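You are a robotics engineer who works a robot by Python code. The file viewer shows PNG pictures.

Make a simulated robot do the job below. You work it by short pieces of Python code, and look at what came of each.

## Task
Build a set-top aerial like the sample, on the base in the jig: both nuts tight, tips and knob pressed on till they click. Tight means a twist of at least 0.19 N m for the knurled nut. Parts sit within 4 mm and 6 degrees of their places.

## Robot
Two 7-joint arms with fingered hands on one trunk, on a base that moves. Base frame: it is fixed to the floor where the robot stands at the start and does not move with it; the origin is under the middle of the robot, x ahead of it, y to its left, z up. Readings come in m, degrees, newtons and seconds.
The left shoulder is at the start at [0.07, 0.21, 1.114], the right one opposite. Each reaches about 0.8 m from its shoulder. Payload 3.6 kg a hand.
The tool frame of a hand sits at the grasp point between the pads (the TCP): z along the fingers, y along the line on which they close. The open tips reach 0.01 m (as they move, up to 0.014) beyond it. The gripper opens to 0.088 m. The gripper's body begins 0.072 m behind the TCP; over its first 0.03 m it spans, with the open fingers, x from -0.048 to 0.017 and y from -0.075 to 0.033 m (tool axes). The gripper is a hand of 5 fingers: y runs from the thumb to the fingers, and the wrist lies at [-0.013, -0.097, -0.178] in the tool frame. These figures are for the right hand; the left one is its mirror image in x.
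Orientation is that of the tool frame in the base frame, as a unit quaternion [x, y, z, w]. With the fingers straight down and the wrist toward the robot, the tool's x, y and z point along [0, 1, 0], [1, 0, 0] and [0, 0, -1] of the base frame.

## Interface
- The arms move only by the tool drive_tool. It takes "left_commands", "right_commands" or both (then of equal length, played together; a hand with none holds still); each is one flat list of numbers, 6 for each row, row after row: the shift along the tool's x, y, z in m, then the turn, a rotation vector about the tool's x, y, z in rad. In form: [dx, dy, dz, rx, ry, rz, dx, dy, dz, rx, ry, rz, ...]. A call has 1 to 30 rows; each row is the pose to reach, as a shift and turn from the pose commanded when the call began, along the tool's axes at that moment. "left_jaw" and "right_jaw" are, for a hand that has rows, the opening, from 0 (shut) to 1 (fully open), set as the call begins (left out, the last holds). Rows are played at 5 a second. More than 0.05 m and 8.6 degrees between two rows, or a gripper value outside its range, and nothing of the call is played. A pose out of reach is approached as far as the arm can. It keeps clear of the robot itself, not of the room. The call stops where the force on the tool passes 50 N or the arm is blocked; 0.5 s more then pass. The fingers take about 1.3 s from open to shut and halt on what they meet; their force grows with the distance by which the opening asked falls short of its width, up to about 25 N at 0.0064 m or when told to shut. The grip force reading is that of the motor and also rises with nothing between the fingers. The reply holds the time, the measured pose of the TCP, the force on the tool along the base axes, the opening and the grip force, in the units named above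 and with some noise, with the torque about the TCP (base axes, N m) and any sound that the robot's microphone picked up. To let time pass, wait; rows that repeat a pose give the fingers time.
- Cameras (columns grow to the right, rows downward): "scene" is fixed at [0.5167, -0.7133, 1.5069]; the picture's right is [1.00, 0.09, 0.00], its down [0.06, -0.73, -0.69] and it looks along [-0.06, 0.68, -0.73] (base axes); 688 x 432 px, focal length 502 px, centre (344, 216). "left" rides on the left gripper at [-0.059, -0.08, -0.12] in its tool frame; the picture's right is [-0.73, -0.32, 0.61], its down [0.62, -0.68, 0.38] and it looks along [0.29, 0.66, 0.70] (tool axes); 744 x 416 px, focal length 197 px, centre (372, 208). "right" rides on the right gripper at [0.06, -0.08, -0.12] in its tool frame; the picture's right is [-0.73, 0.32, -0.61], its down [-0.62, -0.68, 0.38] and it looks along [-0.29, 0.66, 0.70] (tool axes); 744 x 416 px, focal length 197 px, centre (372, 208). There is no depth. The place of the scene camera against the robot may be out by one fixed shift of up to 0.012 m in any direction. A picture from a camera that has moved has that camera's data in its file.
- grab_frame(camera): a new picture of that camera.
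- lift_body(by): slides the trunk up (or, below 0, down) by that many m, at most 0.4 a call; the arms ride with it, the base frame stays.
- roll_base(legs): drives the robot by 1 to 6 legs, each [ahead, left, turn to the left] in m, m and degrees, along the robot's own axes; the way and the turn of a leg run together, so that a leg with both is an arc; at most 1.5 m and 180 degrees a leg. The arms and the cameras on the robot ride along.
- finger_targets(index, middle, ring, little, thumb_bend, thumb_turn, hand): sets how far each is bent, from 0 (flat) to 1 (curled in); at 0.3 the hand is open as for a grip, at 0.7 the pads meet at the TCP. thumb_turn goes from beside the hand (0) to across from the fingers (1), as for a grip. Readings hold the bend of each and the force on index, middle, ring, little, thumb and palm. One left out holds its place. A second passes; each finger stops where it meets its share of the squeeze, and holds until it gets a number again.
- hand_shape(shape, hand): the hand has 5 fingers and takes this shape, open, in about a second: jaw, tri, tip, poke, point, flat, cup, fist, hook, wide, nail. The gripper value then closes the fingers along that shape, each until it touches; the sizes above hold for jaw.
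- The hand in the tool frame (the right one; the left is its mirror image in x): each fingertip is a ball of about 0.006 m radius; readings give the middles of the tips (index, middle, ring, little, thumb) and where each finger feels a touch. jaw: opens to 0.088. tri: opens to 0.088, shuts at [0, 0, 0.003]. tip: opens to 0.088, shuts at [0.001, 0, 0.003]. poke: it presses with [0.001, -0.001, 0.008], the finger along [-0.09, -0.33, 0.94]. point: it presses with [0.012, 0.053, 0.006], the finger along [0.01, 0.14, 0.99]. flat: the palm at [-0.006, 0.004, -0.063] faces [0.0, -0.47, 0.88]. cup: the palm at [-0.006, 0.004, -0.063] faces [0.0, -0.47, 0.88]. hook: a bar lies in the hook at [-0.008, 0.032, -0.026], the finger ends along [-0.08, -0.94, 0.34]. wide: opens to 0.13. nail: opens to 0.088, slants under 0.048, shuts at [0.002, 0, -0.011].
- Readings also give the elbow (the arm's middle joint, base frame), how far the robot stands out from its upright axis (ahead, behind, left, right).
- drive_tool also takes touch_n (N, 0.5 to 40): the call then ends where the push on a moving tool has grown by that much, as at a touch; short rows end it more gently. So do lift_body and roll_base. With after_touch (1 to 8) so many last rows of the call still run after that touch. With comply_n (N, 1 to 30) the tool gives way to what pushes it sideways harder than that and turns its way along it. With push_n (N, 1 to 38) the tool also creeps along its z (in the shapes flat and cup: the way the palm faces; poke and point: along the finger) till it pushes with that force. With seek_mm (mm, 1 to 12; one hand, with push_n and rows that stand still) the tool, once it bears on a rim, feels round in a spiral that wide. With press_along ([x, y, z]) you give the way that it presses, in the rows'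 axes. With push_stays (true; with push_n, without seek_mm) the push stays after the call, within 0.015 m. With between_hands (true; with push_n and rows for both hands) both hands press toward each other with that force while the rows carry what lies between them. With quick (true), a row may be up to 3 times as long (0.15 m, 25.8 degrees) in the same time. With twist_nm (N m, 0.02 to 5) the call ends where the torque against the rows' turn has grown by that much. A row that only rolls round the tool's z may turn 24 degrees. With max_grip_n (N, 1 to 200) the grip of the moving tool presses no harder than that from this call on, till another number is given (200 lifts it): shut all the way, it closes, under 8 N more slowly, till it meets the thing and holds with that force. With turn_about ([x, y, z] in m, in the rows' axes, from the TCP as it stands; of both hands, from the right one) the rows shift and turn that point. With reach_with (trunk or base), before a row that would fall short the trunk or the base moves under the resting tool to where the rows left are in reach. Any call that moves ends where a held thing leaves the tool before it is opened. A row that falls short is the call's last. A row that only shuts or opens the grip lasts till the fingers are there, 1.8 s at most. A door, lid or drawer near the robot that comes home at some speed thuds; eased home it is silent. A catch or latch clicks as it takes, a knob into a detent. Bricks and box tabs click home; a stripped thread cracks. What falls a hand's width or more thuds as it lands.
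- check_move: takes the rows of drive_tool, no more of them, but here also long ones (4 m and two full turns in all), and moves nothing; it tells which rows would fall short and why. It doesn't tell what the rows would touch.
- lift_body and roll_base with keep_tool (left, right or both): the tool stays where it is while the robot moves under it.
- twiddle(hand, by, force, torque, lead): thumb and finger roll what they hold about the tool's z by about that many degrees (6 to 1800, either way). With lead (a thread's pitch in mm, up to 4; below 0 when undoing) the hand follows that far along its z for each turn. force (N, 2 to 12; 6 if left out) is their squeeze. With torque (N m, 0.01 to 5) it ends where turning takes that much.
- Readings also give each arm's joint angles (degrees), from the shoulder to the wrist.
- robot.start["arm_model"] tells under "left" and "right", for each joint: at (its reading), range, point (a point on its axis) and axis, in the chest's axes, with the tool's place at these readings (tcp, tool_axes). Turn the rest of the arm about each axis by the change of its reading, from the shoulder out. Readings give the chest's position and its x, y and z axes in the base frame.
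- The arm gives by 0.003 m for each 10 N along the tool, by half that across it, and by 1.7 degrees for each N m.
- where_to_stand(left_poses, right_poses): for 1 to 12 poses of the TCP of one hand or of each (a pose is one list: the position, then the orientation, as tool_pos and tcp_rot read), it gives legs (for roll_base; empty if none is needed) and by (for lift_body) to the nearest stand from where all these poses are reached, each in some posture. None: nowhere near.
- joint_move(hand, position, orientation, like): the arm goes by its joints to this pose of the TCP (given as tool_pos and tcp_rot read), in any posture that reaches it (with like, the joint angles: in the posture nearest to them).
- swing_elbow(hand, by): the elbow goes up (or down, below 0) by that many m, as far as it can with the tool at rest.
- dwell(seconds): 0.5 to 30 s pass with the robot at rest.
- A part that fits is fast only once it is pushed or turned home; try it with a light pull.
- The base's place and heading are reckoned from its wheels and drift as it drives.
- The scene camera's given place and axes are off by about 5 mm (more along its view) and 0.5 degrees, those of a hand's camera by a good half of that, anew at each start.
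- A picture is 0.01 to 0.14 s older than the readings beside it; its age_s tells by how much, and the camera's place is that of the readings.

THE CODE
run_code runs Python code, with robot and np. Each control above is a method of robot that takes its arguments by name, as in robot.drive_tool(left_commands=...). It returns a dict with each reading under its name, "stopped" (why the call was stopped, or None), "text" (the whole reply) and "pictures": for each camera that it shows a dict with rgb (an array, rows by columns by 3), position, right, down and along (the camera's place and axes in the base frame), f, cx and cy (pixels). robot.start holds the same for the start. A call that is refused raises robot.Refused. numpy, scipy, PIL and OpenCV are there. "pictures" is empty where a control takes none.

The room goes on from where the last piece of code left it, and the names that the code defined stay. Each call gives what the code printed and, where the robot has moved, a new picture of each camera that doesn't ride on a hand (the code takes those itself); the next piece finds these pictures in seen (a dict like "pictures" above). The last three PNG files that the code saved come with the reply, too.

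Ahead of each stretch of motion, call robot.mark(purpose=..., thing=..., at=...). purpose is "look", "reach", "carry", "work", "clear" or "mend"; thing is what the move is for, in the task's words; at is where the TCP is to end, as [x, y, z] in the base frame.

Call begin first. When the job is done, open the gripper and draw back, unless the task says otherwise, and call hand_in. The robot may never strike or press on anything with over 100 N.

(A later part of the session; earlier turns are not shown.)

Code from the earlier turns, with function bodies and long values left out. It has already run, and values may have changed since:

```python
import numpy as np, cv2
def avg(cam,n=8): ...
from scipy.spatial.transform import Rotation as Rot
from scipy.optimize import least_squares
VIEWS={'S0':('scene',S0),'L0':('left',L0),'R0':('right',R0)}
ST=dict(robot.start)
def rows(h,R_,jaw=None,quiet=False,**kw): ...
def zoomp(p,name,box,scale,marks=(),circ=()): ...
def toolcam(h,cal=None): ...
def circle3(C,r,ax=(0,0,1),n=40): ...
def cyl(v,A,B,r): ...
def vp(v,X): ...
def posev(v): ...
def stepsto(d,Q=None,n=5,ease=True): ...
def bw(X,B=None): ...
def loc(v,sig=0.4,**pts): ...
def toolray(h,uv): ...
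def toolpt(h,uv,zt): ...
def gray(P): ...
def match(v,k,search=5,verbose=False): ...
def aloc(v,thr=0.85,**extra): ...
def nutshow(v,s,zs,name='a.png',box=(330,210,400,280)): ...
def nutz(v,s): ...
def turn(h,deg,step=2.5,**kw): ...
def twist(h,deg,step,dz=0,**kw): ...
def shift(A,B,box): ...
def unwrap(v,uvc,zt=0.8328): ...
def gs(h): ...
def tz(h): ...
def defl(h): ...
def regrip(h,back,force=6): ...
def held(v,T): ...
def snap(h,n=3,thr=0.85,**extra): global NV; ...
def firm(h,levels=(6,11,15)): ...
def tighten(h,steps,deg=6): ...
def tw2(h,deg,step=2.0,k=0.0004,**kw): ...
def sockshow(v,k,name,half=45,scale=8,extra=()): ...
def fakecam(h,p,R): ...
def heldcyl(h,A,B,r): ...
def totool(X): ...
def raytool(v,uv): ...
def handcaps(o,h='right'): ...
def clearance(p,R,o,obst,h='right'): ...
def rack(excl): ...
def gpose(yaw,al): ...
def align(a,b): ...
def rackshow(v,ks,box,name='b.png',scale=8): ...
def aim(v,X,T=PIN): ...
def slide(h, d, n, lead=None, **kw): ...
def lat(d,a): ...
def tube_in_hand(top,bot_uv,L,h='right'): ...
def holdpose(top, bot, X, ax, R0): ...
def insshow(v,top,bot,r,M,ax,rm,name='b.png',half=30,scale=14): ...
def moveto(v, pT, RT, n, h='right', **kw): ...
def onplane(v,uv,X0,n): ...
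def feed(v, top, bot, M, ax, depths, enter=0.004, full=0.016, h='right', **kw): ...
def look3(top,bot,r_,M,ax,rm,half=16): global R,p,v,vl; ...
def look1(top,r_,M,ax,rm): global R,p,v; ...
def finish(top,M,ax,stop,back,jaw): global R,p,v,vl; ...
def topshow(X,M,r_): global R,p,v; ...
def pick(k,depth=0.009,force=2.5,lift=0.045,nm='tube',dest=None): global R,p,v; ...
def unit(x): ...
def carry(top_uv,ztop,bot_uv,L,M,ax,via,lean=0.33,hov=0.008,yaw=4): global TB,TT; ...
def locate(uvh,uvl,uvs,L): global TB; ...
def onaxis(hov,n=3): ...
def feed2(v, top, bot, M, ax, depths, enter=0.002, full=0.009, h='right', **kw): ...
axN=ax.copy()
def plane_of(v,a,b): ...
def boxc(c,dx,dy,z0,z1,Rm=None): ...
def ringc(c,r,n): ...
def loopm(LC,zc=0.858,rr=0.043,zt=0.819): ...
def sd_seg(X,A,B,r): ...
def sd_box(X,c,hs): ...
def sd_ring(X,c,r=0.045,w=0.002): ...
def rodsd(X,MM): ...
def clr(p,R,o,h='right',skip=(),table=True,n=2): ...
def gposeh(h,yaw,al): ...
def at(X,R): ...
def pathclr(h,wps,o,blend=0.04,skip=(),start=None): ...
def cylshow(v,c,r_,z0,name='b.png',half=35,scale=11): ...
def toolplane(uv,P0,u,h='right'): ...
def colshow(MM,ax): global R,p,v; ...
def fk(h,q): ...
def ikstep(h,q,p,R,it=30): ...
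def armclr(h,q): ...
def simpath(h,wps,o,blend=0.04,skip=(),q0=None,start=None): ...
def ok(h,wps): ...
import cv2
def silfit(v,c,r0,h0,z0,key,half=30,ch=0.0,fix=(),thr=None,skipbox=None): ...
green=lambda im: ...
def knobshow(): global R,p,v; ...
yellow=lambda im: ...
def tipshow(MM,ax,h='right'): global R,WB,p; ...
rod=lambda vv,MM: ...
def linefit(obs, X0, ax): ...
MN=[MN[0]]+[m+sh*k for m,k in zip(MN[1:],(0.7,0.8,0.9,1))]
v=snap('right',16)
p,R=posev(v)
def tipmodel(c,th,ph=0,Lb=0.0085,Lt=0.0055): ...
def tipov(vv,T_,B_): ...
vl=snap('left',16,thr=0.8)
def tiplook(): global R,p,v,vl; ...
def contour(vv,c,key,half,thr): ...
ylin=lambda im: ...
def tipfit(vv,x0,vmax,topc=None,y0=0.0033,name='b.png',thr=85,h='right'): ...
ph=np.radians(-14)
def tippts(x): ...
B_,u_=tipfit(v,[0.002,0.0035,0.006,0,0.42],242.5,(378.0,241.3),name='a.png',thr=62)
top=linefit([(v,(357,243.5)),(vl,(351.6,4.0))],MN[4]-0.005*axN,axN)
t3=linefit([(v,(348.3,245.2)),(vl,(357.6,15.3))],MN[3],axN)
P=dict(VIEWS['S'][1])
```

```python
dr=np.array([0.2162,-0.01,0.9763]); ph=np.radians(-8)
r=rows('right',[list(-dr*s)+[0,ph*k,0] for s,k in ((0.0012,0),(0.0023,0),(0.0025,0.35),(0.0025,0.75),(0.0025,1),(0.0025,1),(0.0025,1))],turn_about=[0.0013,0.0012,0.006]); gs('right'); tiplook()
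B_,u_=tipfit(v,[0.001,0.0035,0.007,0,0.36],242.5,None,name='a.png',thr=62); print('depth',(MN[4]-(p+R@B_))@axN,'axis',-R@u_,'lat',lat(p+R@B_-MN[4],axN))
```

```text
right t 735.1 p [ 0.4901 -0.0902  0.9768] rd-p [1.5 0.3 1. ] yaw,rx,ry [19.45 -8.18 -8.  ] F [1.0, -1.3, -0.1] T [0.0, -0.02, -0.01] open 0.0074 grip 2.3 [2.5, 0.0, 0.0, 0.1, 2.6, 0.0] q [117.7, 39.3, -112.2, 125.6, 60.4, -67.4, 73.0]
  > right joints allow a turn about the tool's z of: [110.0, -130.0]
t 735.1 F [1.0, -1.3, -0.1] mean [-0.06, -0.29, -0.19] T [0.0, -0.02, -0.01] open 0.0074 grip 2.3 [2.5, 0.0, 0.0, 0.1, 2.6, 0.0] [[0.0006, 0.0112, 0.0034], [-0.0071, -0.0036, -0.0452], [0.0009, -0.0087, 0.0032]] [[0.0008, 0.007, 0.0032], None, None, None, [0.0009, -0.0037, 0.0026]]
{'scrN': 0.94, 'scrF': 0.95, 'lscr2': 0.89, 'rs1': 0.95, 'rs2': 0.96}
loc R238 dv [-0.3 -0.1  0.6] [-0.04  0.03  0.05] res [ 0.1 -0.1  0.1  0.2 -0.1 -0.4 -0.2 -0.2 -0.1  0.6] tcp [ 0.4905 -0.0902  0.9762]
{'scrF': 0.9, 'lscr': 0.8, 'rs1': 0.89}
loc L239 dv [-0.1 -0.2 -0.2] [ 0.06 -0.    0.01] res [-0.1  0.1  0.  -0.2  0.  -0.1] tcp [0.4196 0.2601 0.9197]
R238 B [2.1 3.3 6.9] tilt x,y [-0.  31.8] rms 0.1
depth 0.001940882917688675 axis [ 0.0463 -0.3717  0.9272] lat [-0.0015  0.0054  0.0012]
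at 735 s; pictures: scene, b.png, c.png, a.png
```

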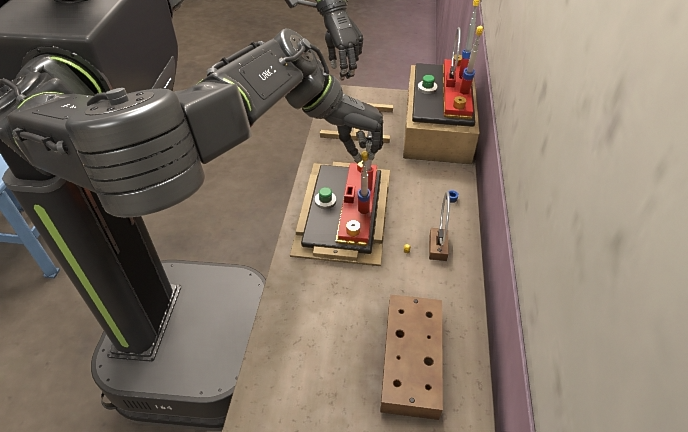

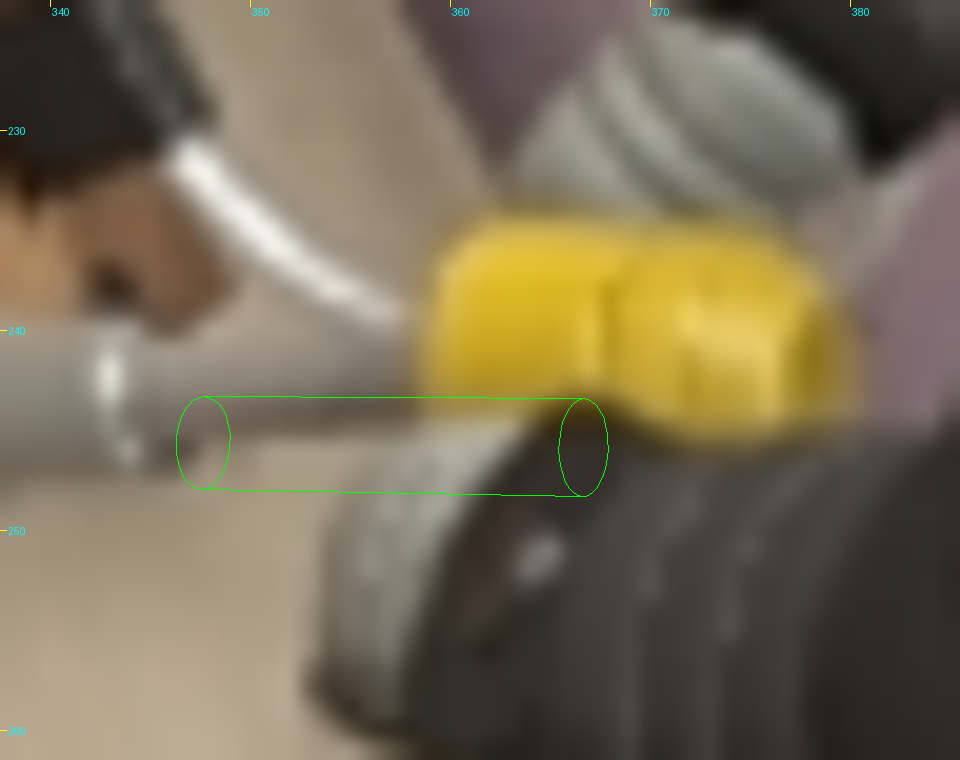

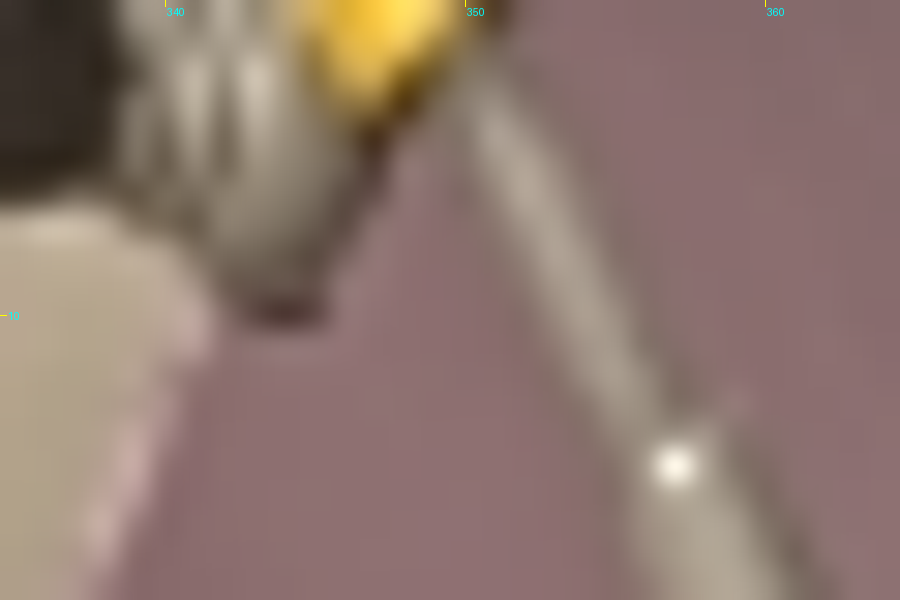

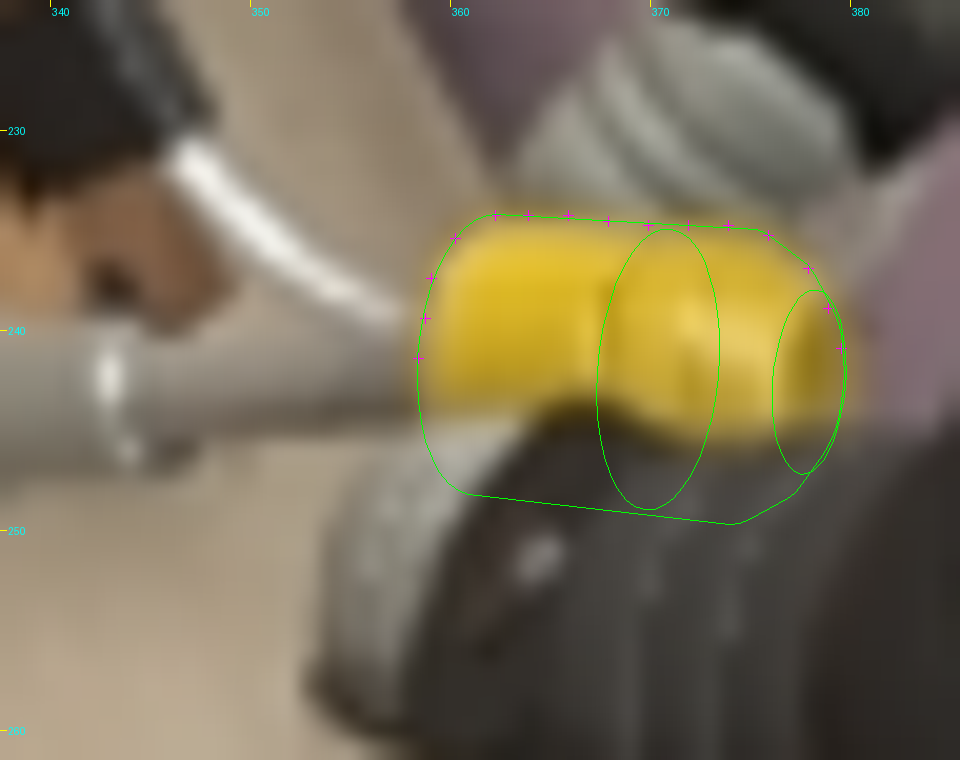

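```python
dr=R.T@-unit(MN[4]+[-0.0015,0.005,0.001]-MN[0]); ex=unit(np.cross([0,1.,0],dr)); print(dr,ex)
r=rows('right',[list(dr*s-ex*t)+[0,0,0] for s,t in ((0.0005,0.001),(0.001,0.0025),(0.0017,0.0035))]); gs('right'); tiplook()
B_,u_=tipfit(v,[0.001,0.0035,0.007,0,0.5],242.5,None,name='a.png',thr=62); print('depth',(MN[4]-(p+R@B_))@axN,'axis',-R@u_,'lat',lat(p+R@B_-MN[4],axN))
```

```text
[ 0.3505 -0.0088  0.9365] [ 0.9366  0.     -0.3505]
right t 736.3 p [ 0.4918 -0.0934  0.9743] rd-p [1.  1.2 1.5] yaw,rx,ry [19.34 -8.13 -7.94] F [0.4, 0.0, 2.3] T [0.02, 0.0, 0.01] open 0.0074 grip 3.3 [2.8, 0.0, 0.1, 0.1, 2.7, 0.0] q [117.4, 39.7, -112.5, 125.5, 60.0, -67.1, 72.7]
  > right joints allow a turn about the tool's z of: [110.0, -130.0]
t 736.3 F [0.4, 0.0, 2.3] mean [-0.06, -0.29, -0.19] T [0.02, 0.0, 0.01] open 0.0074 grip 3.3 [2.8, 0.0, 0.1, 0.1, 2.7, 0.0] [[0.0006, 0.0112, 0.0034], [-0.0071, -0.0036, -0.0452], [0.0003, -0.0091, 0.0019]] [[0.001, 0.0076, 0.0035], None, None, None, [0.0001, -0.0036, 0.0025]]
{'scrN': 0.94, 'scrF': 0.96, 'lscr2': 0.92, 'rs1': 0.96, 'rs2': 0.93}
loc R240 dv [-0.1 -0.   0.2] [-0.03  0.04  0.01] res [-0.  -0.2 -0.   0.2  0.2 -0.2 -0.2 -0.2  0.1  0.4] tcp [ 0.4919 -0.0935  0.9742]
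{'scrF': 0.89, 'lscr': 0.82, 'rs1': 0.85}
loc L241 dv [-0.  -0.4  0.2] [0.01 0.03 0.08] res [-0.2 -0.1 -0.5 -0.3  4.1  0.3] tcp [0.4197 0.2599 0.9193]
R240 B [1.9 3.3 6.1] tilt x,y [ 0.2 31. ] rms 0.16
depth 0.0024062057861722204 axis [ 0.0445 -0.3582  0.9326] lat [-0.0001  0.0019  0.0004]
at 736 s; pictures: scene, b.png, c.png, a.png
```

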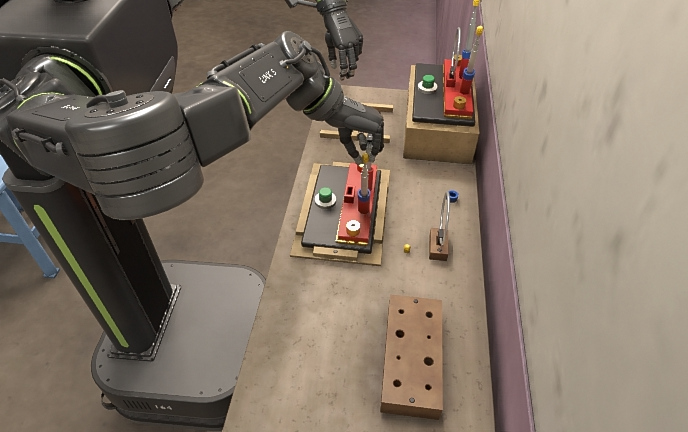

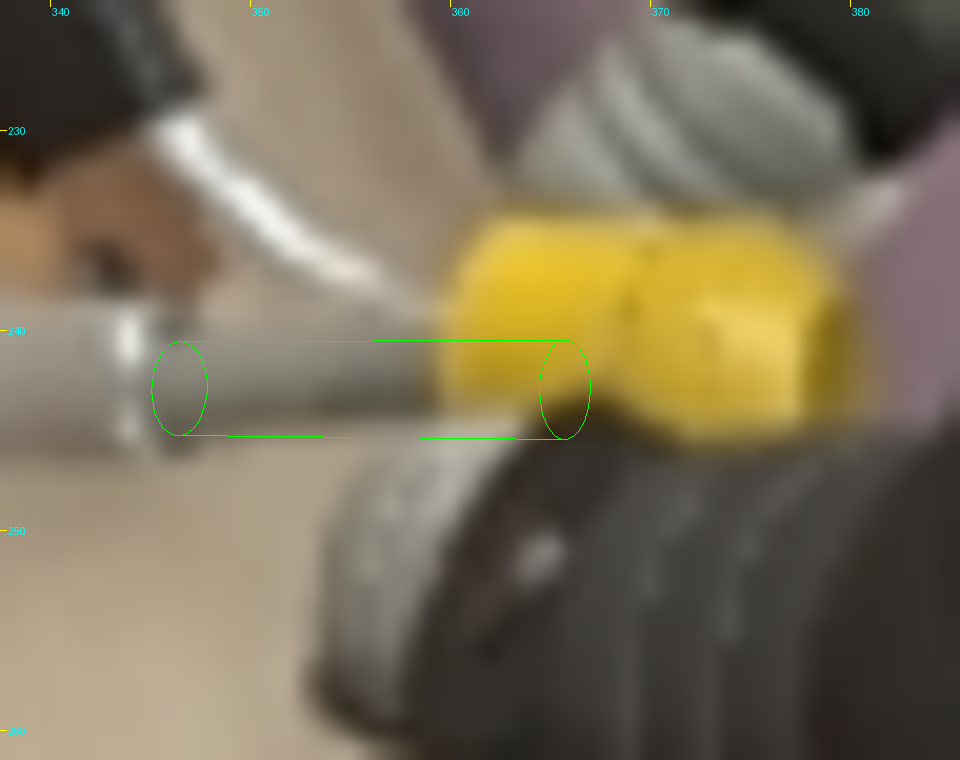

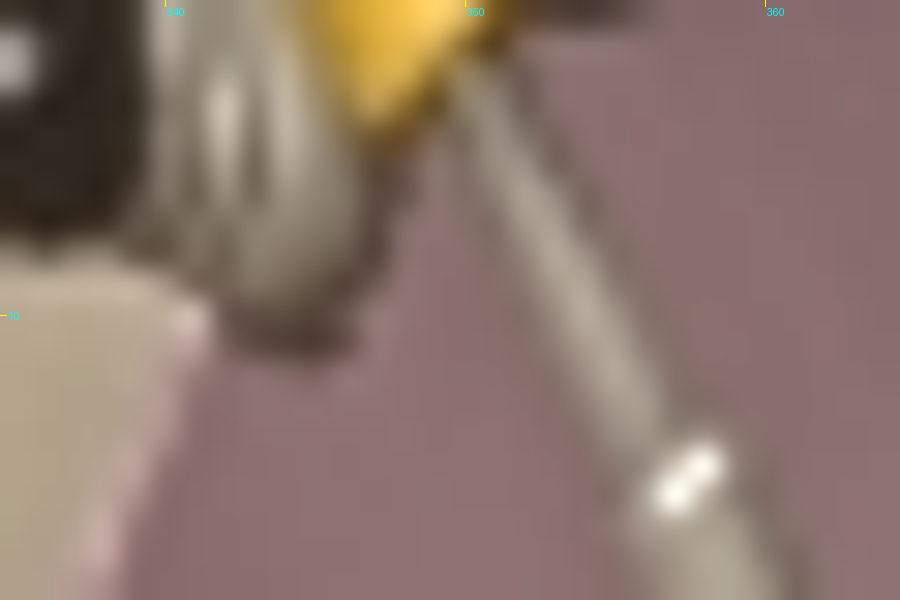

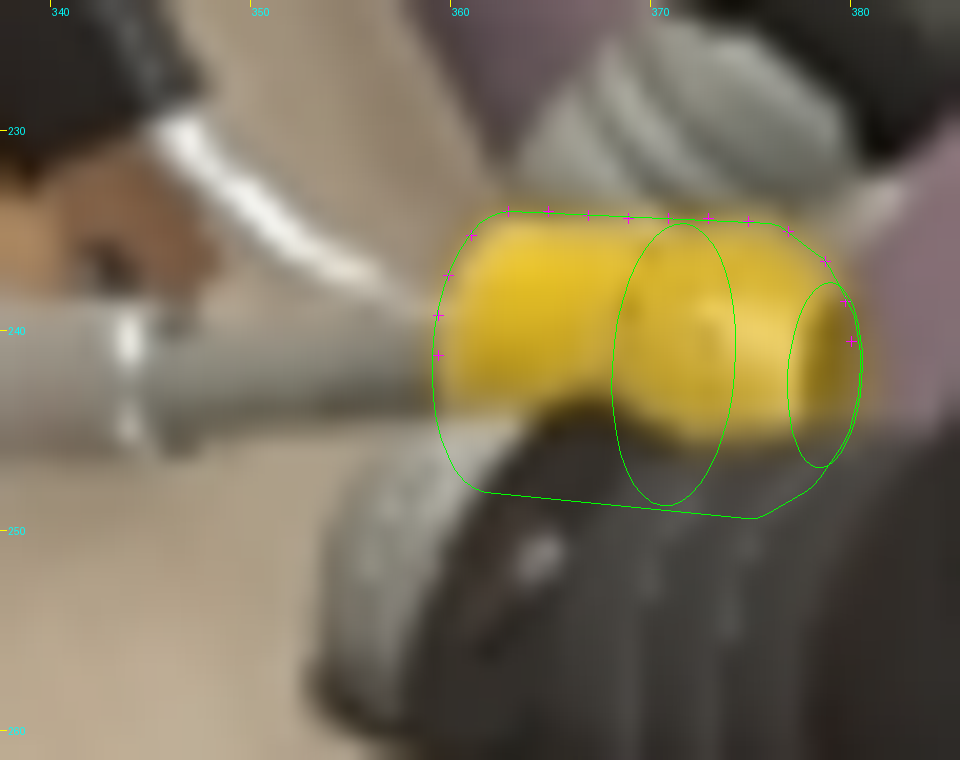

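```python
r=rows('right',[[0]*6]*3,jaw=0.018/0.088); gs('right'); tiplook()
B_,u_=tipfit(v,[0.001,0.0035,0.007,0,0.5],246,None,name='a.png',thr=62); print('depth',(MN[4]-(p+R@B_))@axN,'axis',-R@u_,'lat',lat(p+R@B_-MN[4],axN))
```

```text
right t 738.1 p [ 0.4917 -0.0934  0.9739] rd-p [1.2 1.2 1.4] yaw,rx,ry [19.35 -8.14 -7.93] F [0.7, -0.4, 0.6] T [-0.01, 0.0, 0.0] open 0.0166 grip 0.0 [0.0, 0.0, 0.0, 0.0, 0.1, 0.0] q [117.4, 39.7, -112.5, 125.6, 59.9, -67.1, 72.8]
  > right joints allow a turn about the tool's z of: [110.0, -130.0]
t 738.1 F [0.7, -0.4, 0.6] mean [-0.14, -0.33, 0.32] T [-0.01, 0.0, 0.0] open 0.0166 grip 0.0 [0.0, 0.0, 0.0, 0.0, 0.1, 0.0] [[0.0006, 0.0154, 0.0037], [-0.0067, -0.0037, -0.0398], [-0.0007, -0.0157, 0.0031]] [[0.001, 0.0076, 0.0035], None, None, None, [0.0001, -0.0036, 0.0025]]
{'scrN': 0.94, 'scrF': 0.96, 'lscr': 0.9, 'lscr2': 0.94, 'rs1': 0.94, 'rs2': 0.95}
loc R242 dv [-0.1 -0.   0.1] [-0.03  0.05 -0.02] res [-0.1 -0.1  0.   0.2  0.  -0.2 -0.1 -0.1  0.1 -0.5  0.1  0.5] tcp [ 0.4918 -0.0935  0.9738]
{'scrF': 0.89, 'lscr': 0.82, 'rs1': 0.85}
loc L243 dv [ 0.  -0.4  0.2] [0.01 0.04 0.09] res [-0.3 -0.1 -0.3 -0.4  4.   0.3] tcp [0.4198 0.2598 0.9193]
R242 B [1.  3.3 6. ] tilt x,y [ 0.1 29.8] rms 0.11
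depth 0.0022892964165691157 axis [ 0.0355 -0.3397  0.9399] lat [0.0002 0.0011 0.0003]
at 738 s; pictures: scene, b.png, c.png, a.png
```

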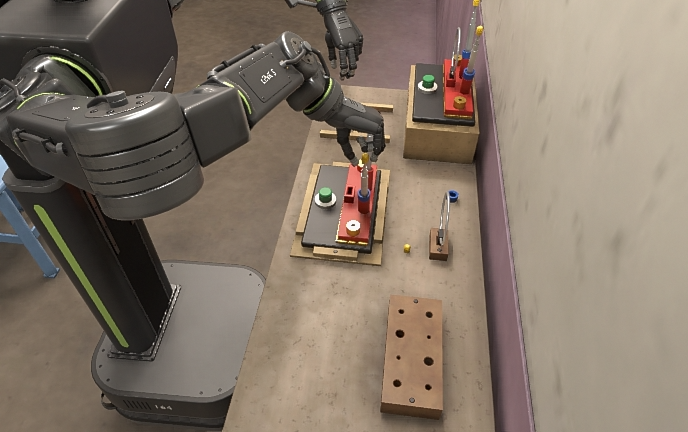

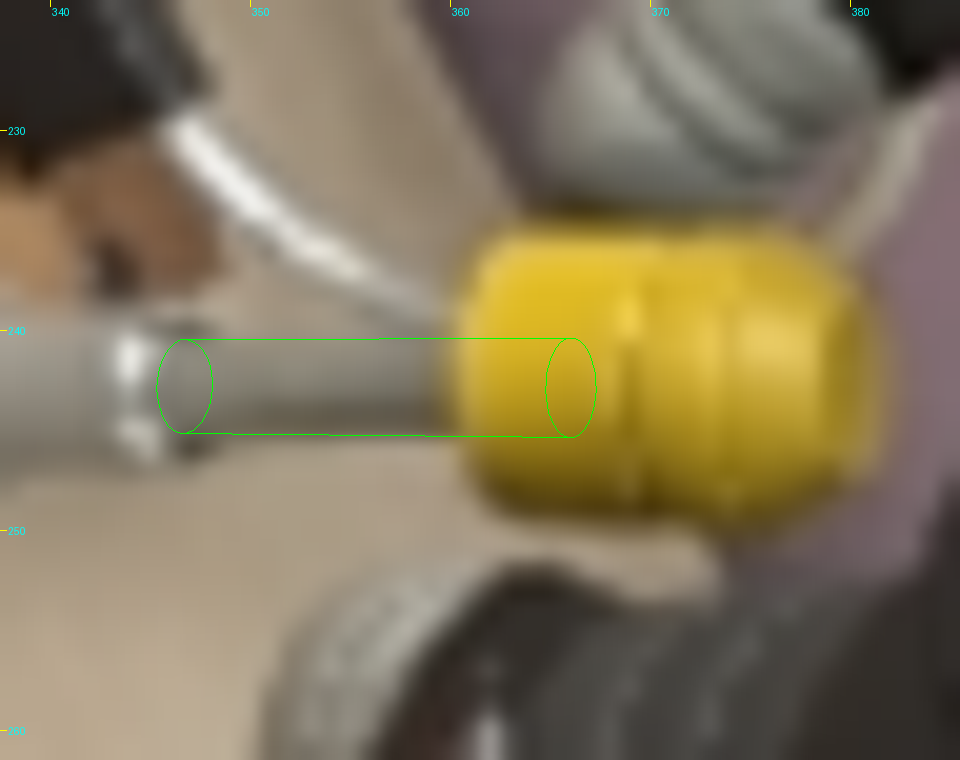

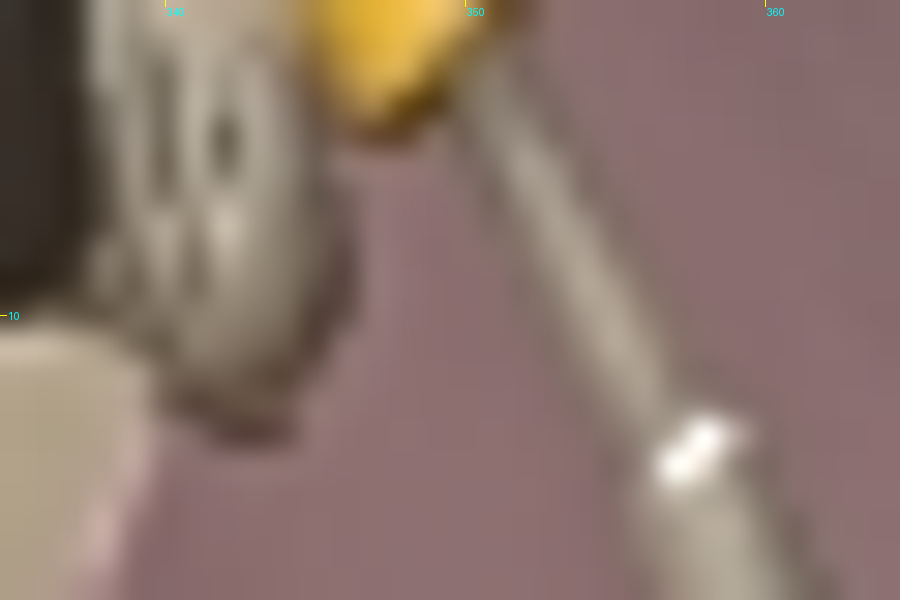

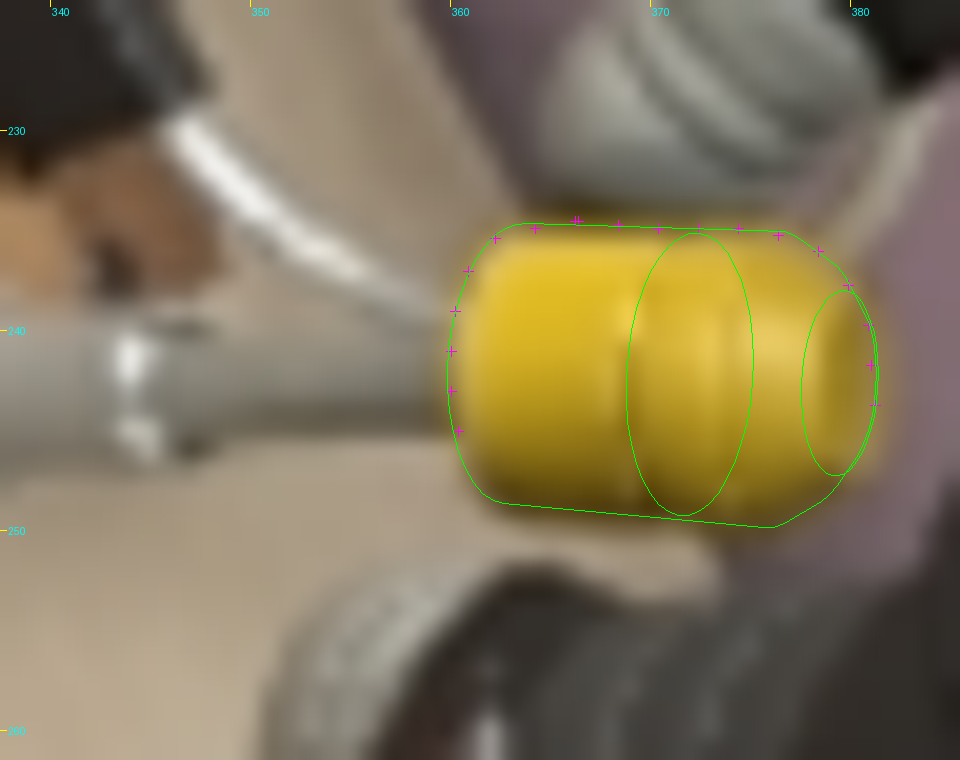

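```python
def tippts(x):
    u=Rot.from_rotvec([x[3],x[4],0]).apply([0,0,1.]); B=np.array(x[:3])
    return B,u,np.vstack([circle3(B-u*s,r_,u) for s,r_ in ((0,0.0059),(0.008,0.0059),(0.0115,0.006),(0.0135,0.005),(0.0148,0.0034))])
B_,u_=tipfit(v,[0.001,0.0035,0.007,0,0.5],252,(380.0,243.0),name='c.png',thr=48)
d=B_-0.0098*u_-np.array([-0.0002,0.0033,0.003]); print(d)
r=slide('right',d,3); v=snap('right',8); p,R=posev(v); B_,u_=tipfit(v,list(B_-d)+[0,0.5],256,None,name='a.png',thr=48); print(B_-0.0098*u_); gs('right')
```

```text
R242 B [1.2 3.3 5.7] tilt x,y [-0.3 29.1] rms 0.18
[-0.0034 -0.0001 -0.0059]
right t 739.1 p [ 0.4924 -0.0954  0.9807] rd-p [-0.2 -1.1  1. ] yaw,rx,ry [19.43 -8.06 -8.03] F [1.7, -0.3, -0.3] T [-0.02, 0.0, -0.02] open 0.0171 grip 0.0 [0.1, 0.0, 0.0, 0.0, 0.0, 0.1] q [118.1, 40.5, -112.1, 125.7, 61.0, -67.3, 71.8]
  > right joints allow a turn about the tool's z of: [100.0, -130.0]
{'scrN': 0.93, 'scrF': 0.96, 'lscr2': 0.94, 'rs1': 0.97, 'rs2': 0.94}
loc R244 dv [-0.7  1.2 -0.2] [-0.13  0.01 -0.01] res [-0.1 -0.2 -0.   0.3  0.1 -0.1 -0.2 -0.2  0.1  0.5] tcp [ 0.4912 -0.0964  0.9799]
R244 B [5.4 3.2 9.9] tilt x,y [ 0.  29.7] rms 0.14
[0.0005 0.0032 0.0014]
t 739.1 F [1.7, -0.3, -0.3] mean [-0.14, -0.33, 0.32] T [-0.02, 0.0, -0.02] open 0.0171 grip 0.0 [0.1, 0.0, 0.0, 0.0, 0.0, 0.1] [[0.0006, 0.0154, 0.0037], [-0.0067, -0.0037, -0.0398], [-0.0007, -0.0157, 0.0031]] [[0.001, 0.0076, 0.0035], None, None, None, [0.0001, -0.0036, 0.0025]]
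at 739 s; pictures: scene, c.png, a.png
```

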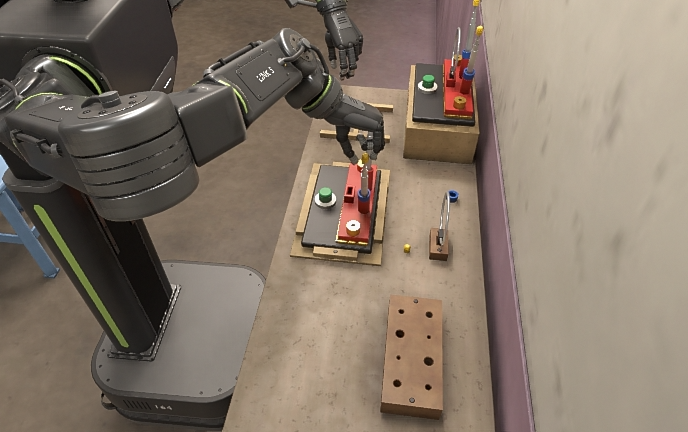

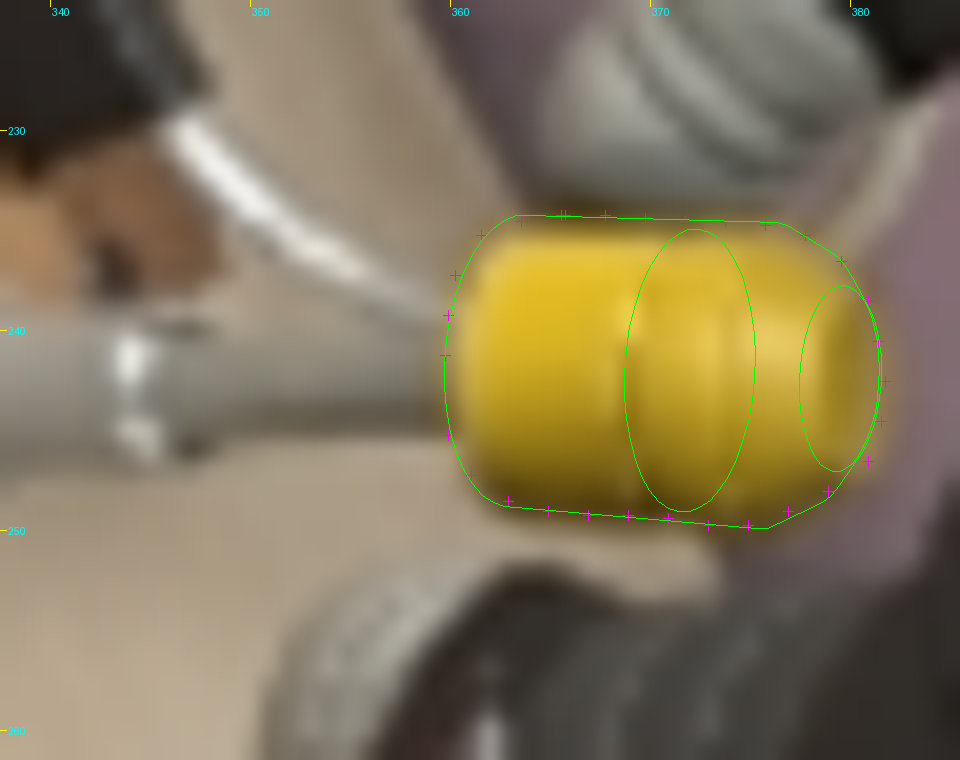

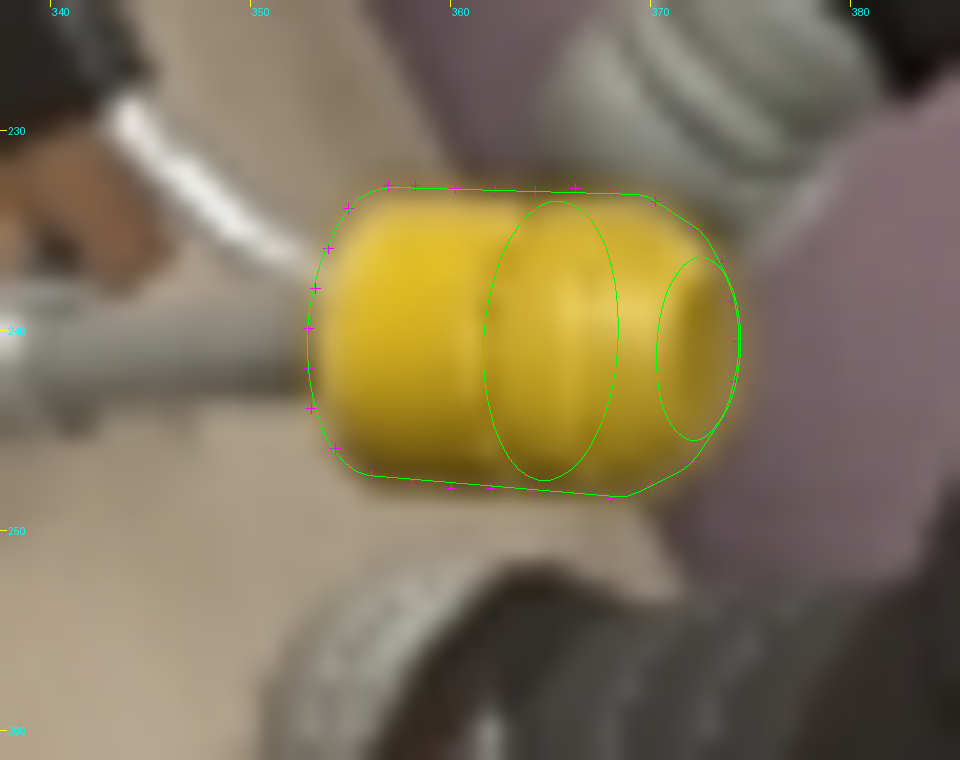

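```python
p2,R2=posev('R242'); Bw=p2+R2@np.array([0.0012,0.0033,0.0057]); uw=R2@np.array([np.sin(np.radians(29)),0,np.cos(np.radians(29))])
d=aim(v,Bw-0.0098*uw,np.array([-0.0001,0.0033,0.003])); print(d)
r=rows('right',[list(d)+[0,0,0]]*3,jaw=0,max_grip_n=2.6); gs('right'); tiplook()
def tiprep(th0=0.5,vmax=242.5,thr=55):
    global B_,u_
    B_,u_=tipfit(v,[0.0045,0.0033,0.011,0,th0],vmax,None,name='a.png',thr=thr); Wb=p+R@B_; ra=unit(Wb-MN[0]); ex=unit(np.cross([0,1.,0],R.T@-ra))
    print('depth',round((MN[4]-Wb)@axN*1000,1),'lat',np.round(lat(Wb-MN[4],axN)*1000,1),'rel tilt',round(np.degrees(np.arcsin(u_@ex)),1),'h',round((B_-[0,0.0033,0.003])@u_*1000,1))
tiprep()
```

```text
[ 0.0002  0.001  -0.0003]
right t 740.3 p [ 0.4938 -0.0955  0.9804] rd-p [-0.3 -0.1  1.6] yaw,rx,ry [19.38 -8.21 -7.9 ] F [-0.4, -0.4, 0.4] T [0.05, -0.02, 0.02] open 0.0066 grip 2.3 [2.2, 0.0, 0.1, 0.0, 2.1, 0.1] q [118.1, 40.2, -112.0, 125.4, 61.2, -67.2, 71.6]
  > right joints allow a turn about the tool's z of: [100.0, -130.0]
t 740.3 F [-0.4, -0.4, 0.4] mean [0.04, -0.07, 0.6] T [0.05, -0.02, 0.02] open 0.0066 grip 2.3 [2.2, 0.0, 0.1, 0.0, 2.1, 0.1] [[0.0005, 0.0089, 0.0039], [-0.0073, -0.0038, -0.0427], [-0.0001, -0.0127, 0.0033]] [[-0.0006, 0.0053, 0.0039], None, None, None, [0.0005, -0.0065, 0.0034]]
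{'scrN': 0.94, 'scrF': 0.96, 'lscr': 0.93, 'lscr2': 0.94, 'rs1': 0.95, 'rs2': 0.94}
loc R245 dv [-0.2  0.3 -1. ] [-0.03 -0.01  0.01] res [ 0.1  0.2 -0.1  0.1  0.2 -0.3  0.1 -0.2 -0.3 -0.2 -0.1  0.4] tcp [ 0.4928 -0.0956  0.9807]
{'scrF': 0.89, 'lscr': 0.81, 'rs1': 0.88}
loc L246 dv [-0.2 -0.1 -0.4] [ 0.07 -0.01  0.02] res [-0.1  0.2 -0.2 -0.   0.2 -0.3] tcp [0.4197 0.2601 0.9197]
R245 B [ 2.7  3.3 16. ] tilt x,y [ 0.1 28.9] rms 0.19
depth 5.0 lat [ 1.8 -1.4 -0.3] rel tilt 4.6 h 12.7
at 740 s; pictures: scene, b.png, c.png, a.png
```

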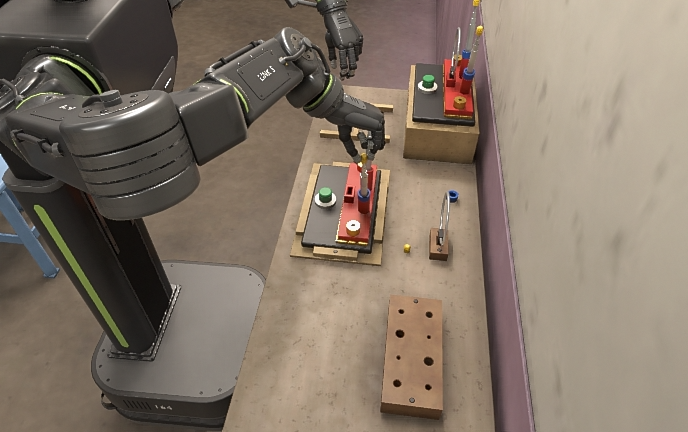

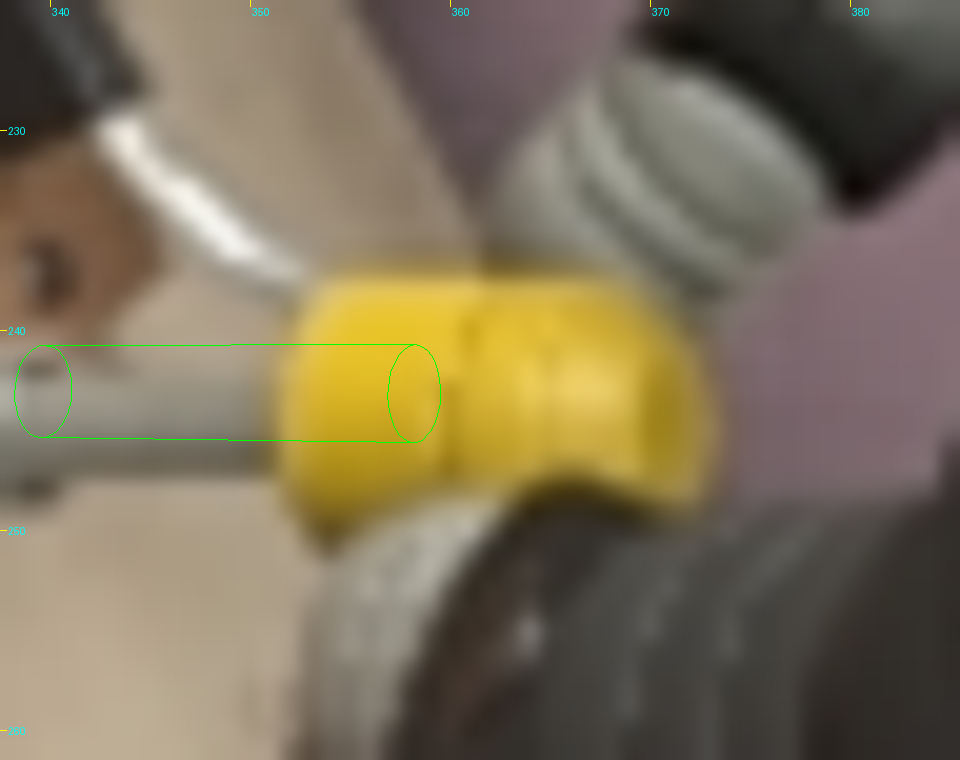

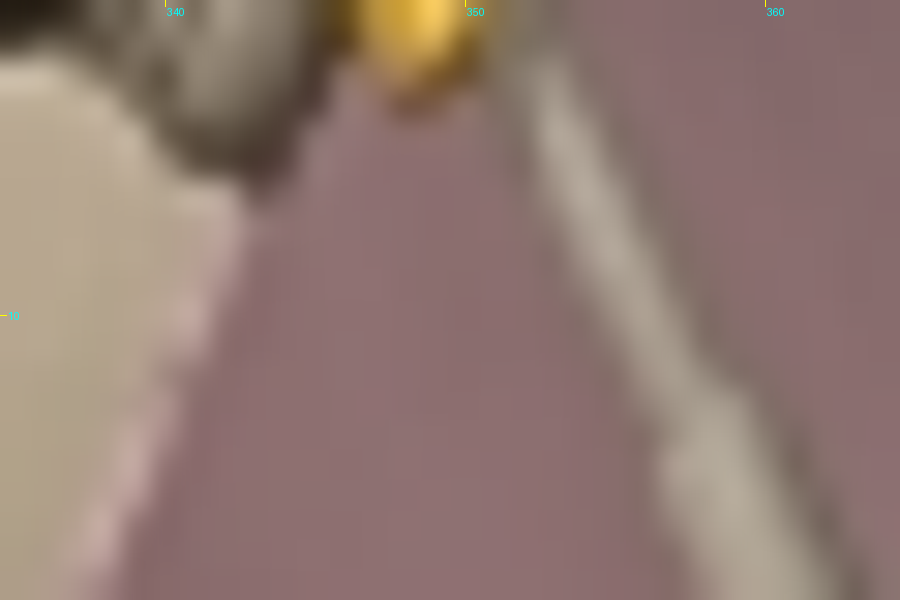

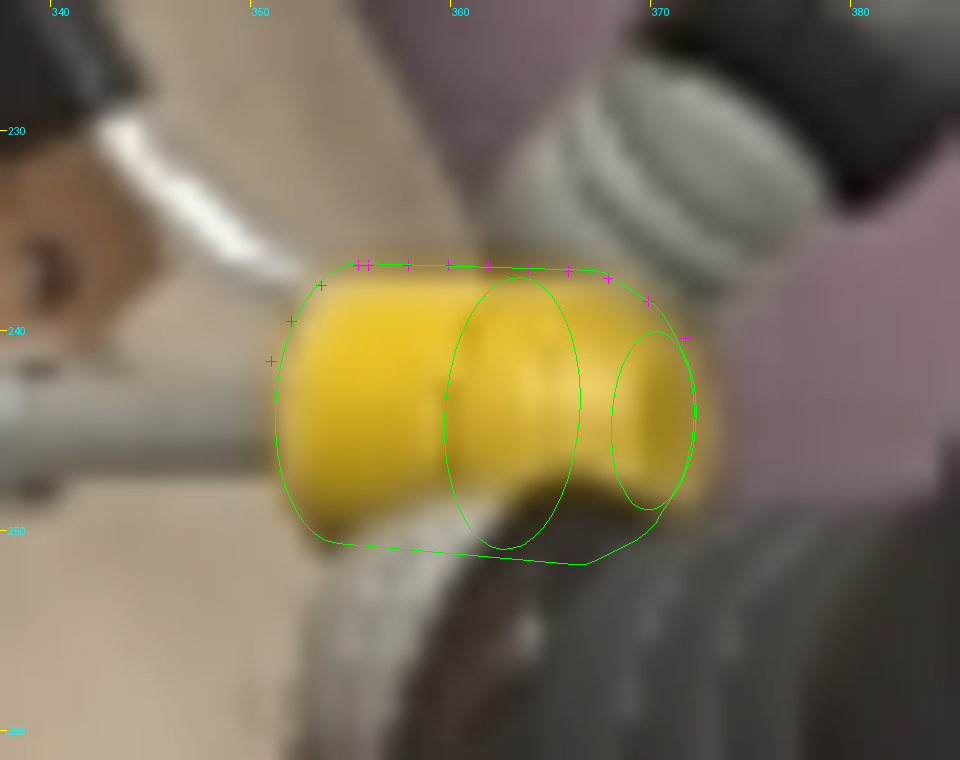

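```python
def pinchy(h='right'):
    T_=np.array(ST[h+'_fingertips']); t_=ST[h+'_touch']
    return 0.5*((T_[0,1]+T_[4,1])/2+0.0022+(t_[0][1]+t_[4][1])/2+0.0014)
def tiprep(th0=0.5,vmax=246,thr=55,y0=None):
    global B_,u_,ra,ex,dr
    y0=pinchy() if y0 is None else y0
    B_,u_=tipfit(v,[0.0045,y0,0.011,0,th0],vmax,None,y0=y0,name='a.png',thr=thr); Wb=p+R@B_; ra=unit(Wb-MN[0]); dr=R.T@-ra; ex=unit(np.cross([0,1.,0],dr)); Pn=np.array([0,y0,0.0034])
    print('y0',round(y0*1000,1),'depth',round((MN[4]-Wb)@axN*1000,1),'lat',np.round(lat(Wb-MN[4],axN)*1000,1),'rel tilt',round(np.degrees(np.arcsin(u_@ex)),1),'h',round((B_-Pn)@u_*1000,1),'pinch off rod axis',round((Pn-B_)@ex*1000,1))
tiprep()
top=linefit([(v,(349,244.6)),(vl,(353.0,4.0))],MN[4]-0.005*axN,axN); print(R.T@(top-p))
```

```text
R245 B [ 4.4  0.5 12. ] tilt x,y [-0.1 29.4] rms 0.14
y0 0.6 depth 2.0 lat [-1.8  0.5  0.1] rel tilt 6.7 h 9.7 pinch off rod axis -0.8
shift [-1.15  0.11  0.01] res [-0. -0. -0.]
[0.005  0.001  0.0151]
at 740 s; pictures: a.png
```

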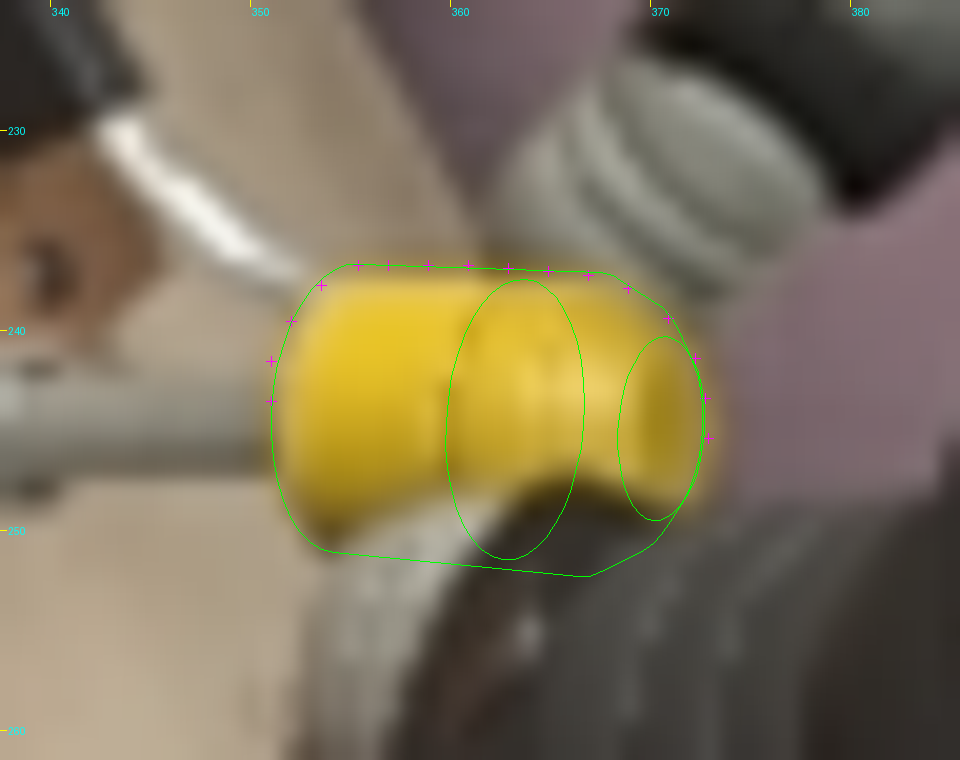

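```python
d=ex*0.0014-dr*0.0003+np.array([0,0.0008,0])
r=rows('right',[list(d*0.5)+[0,0,0],list(d)+[0,0,0]]); gs('right'); tiplook(); tiprep(0.35)
```

```text
right t 741.1 p [ 0.492  -0.0945  0.981 ] rd-p [0.8 1.1 2. ] yaw,rx,ry [19.44 -8.11 -7.86] F [0.4, 0.1, 0.4] T [0.0, 0.01, -0.02] open 0.0068 grip 3.4 [2.1, 0.0, 0.0, 0.0, 2.2, 0.1] q [118.1, 40.1, -111.9, 125.3, 61.3, -67.3, 71.7]
  > right joints allow a turn about the tool's z of: [100.0, -130.0]
t 741.1 F [0.4, 0.1, 0.4] mean [0.04, -0.07, 0.6] T [0.0, 0.01, -0.02] open 0.0068 grip 3.4 [2.1, 0.0, 0.0, 0.0, 2.2, 0.1] [[0.0005, 0.0089, 0.0039], [-0.0073, -0.0038, -0.0427], [-0.0001, -0.0127, 0.0033]] [[0.0013, 0.0054, 0.0038], None, None, None, [-0.0001, -0.0066, 0.0038]]
{'scrN': 0.93, 'scrF': 0.96, 'lscr': 0.93, 'lscr2': 0.94, 'rs1': 0.97, 'rs2': 0.94}
loc R247 dv [ 0.2 -0.2  0.6] [-0.05  0.1   0.02] res [-0.1 -0.2  0.1  0.3  0.1 -0.4 -0.  -0.2 -0.1 -0.2  0.1  0.6] tcp [ 0.4926 -0.0947  0.9811]
{'scrF': 0.9, 'lscr': 0.82, 'rs1': 0.82}
loc L248 dv [-0.2 -0.2 -0.3] [0.09 0.   0.03] res [-0.2  0.2 -0.  -0.   0.2 -0.4] tcp [0.4196 0.26   0.9197]
R247 B [ 4.9  0.6 11.1] tilt x,y [-0.3 30.8] rms 0.15
y0 0.6 depth 1.2 lat [-2.2  2.2  0.5] rel tilt 9.0 h 9.2 pinch off rod axis -1.7
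at 741 s; pictures: scene, b.png, c.png, a.png
```

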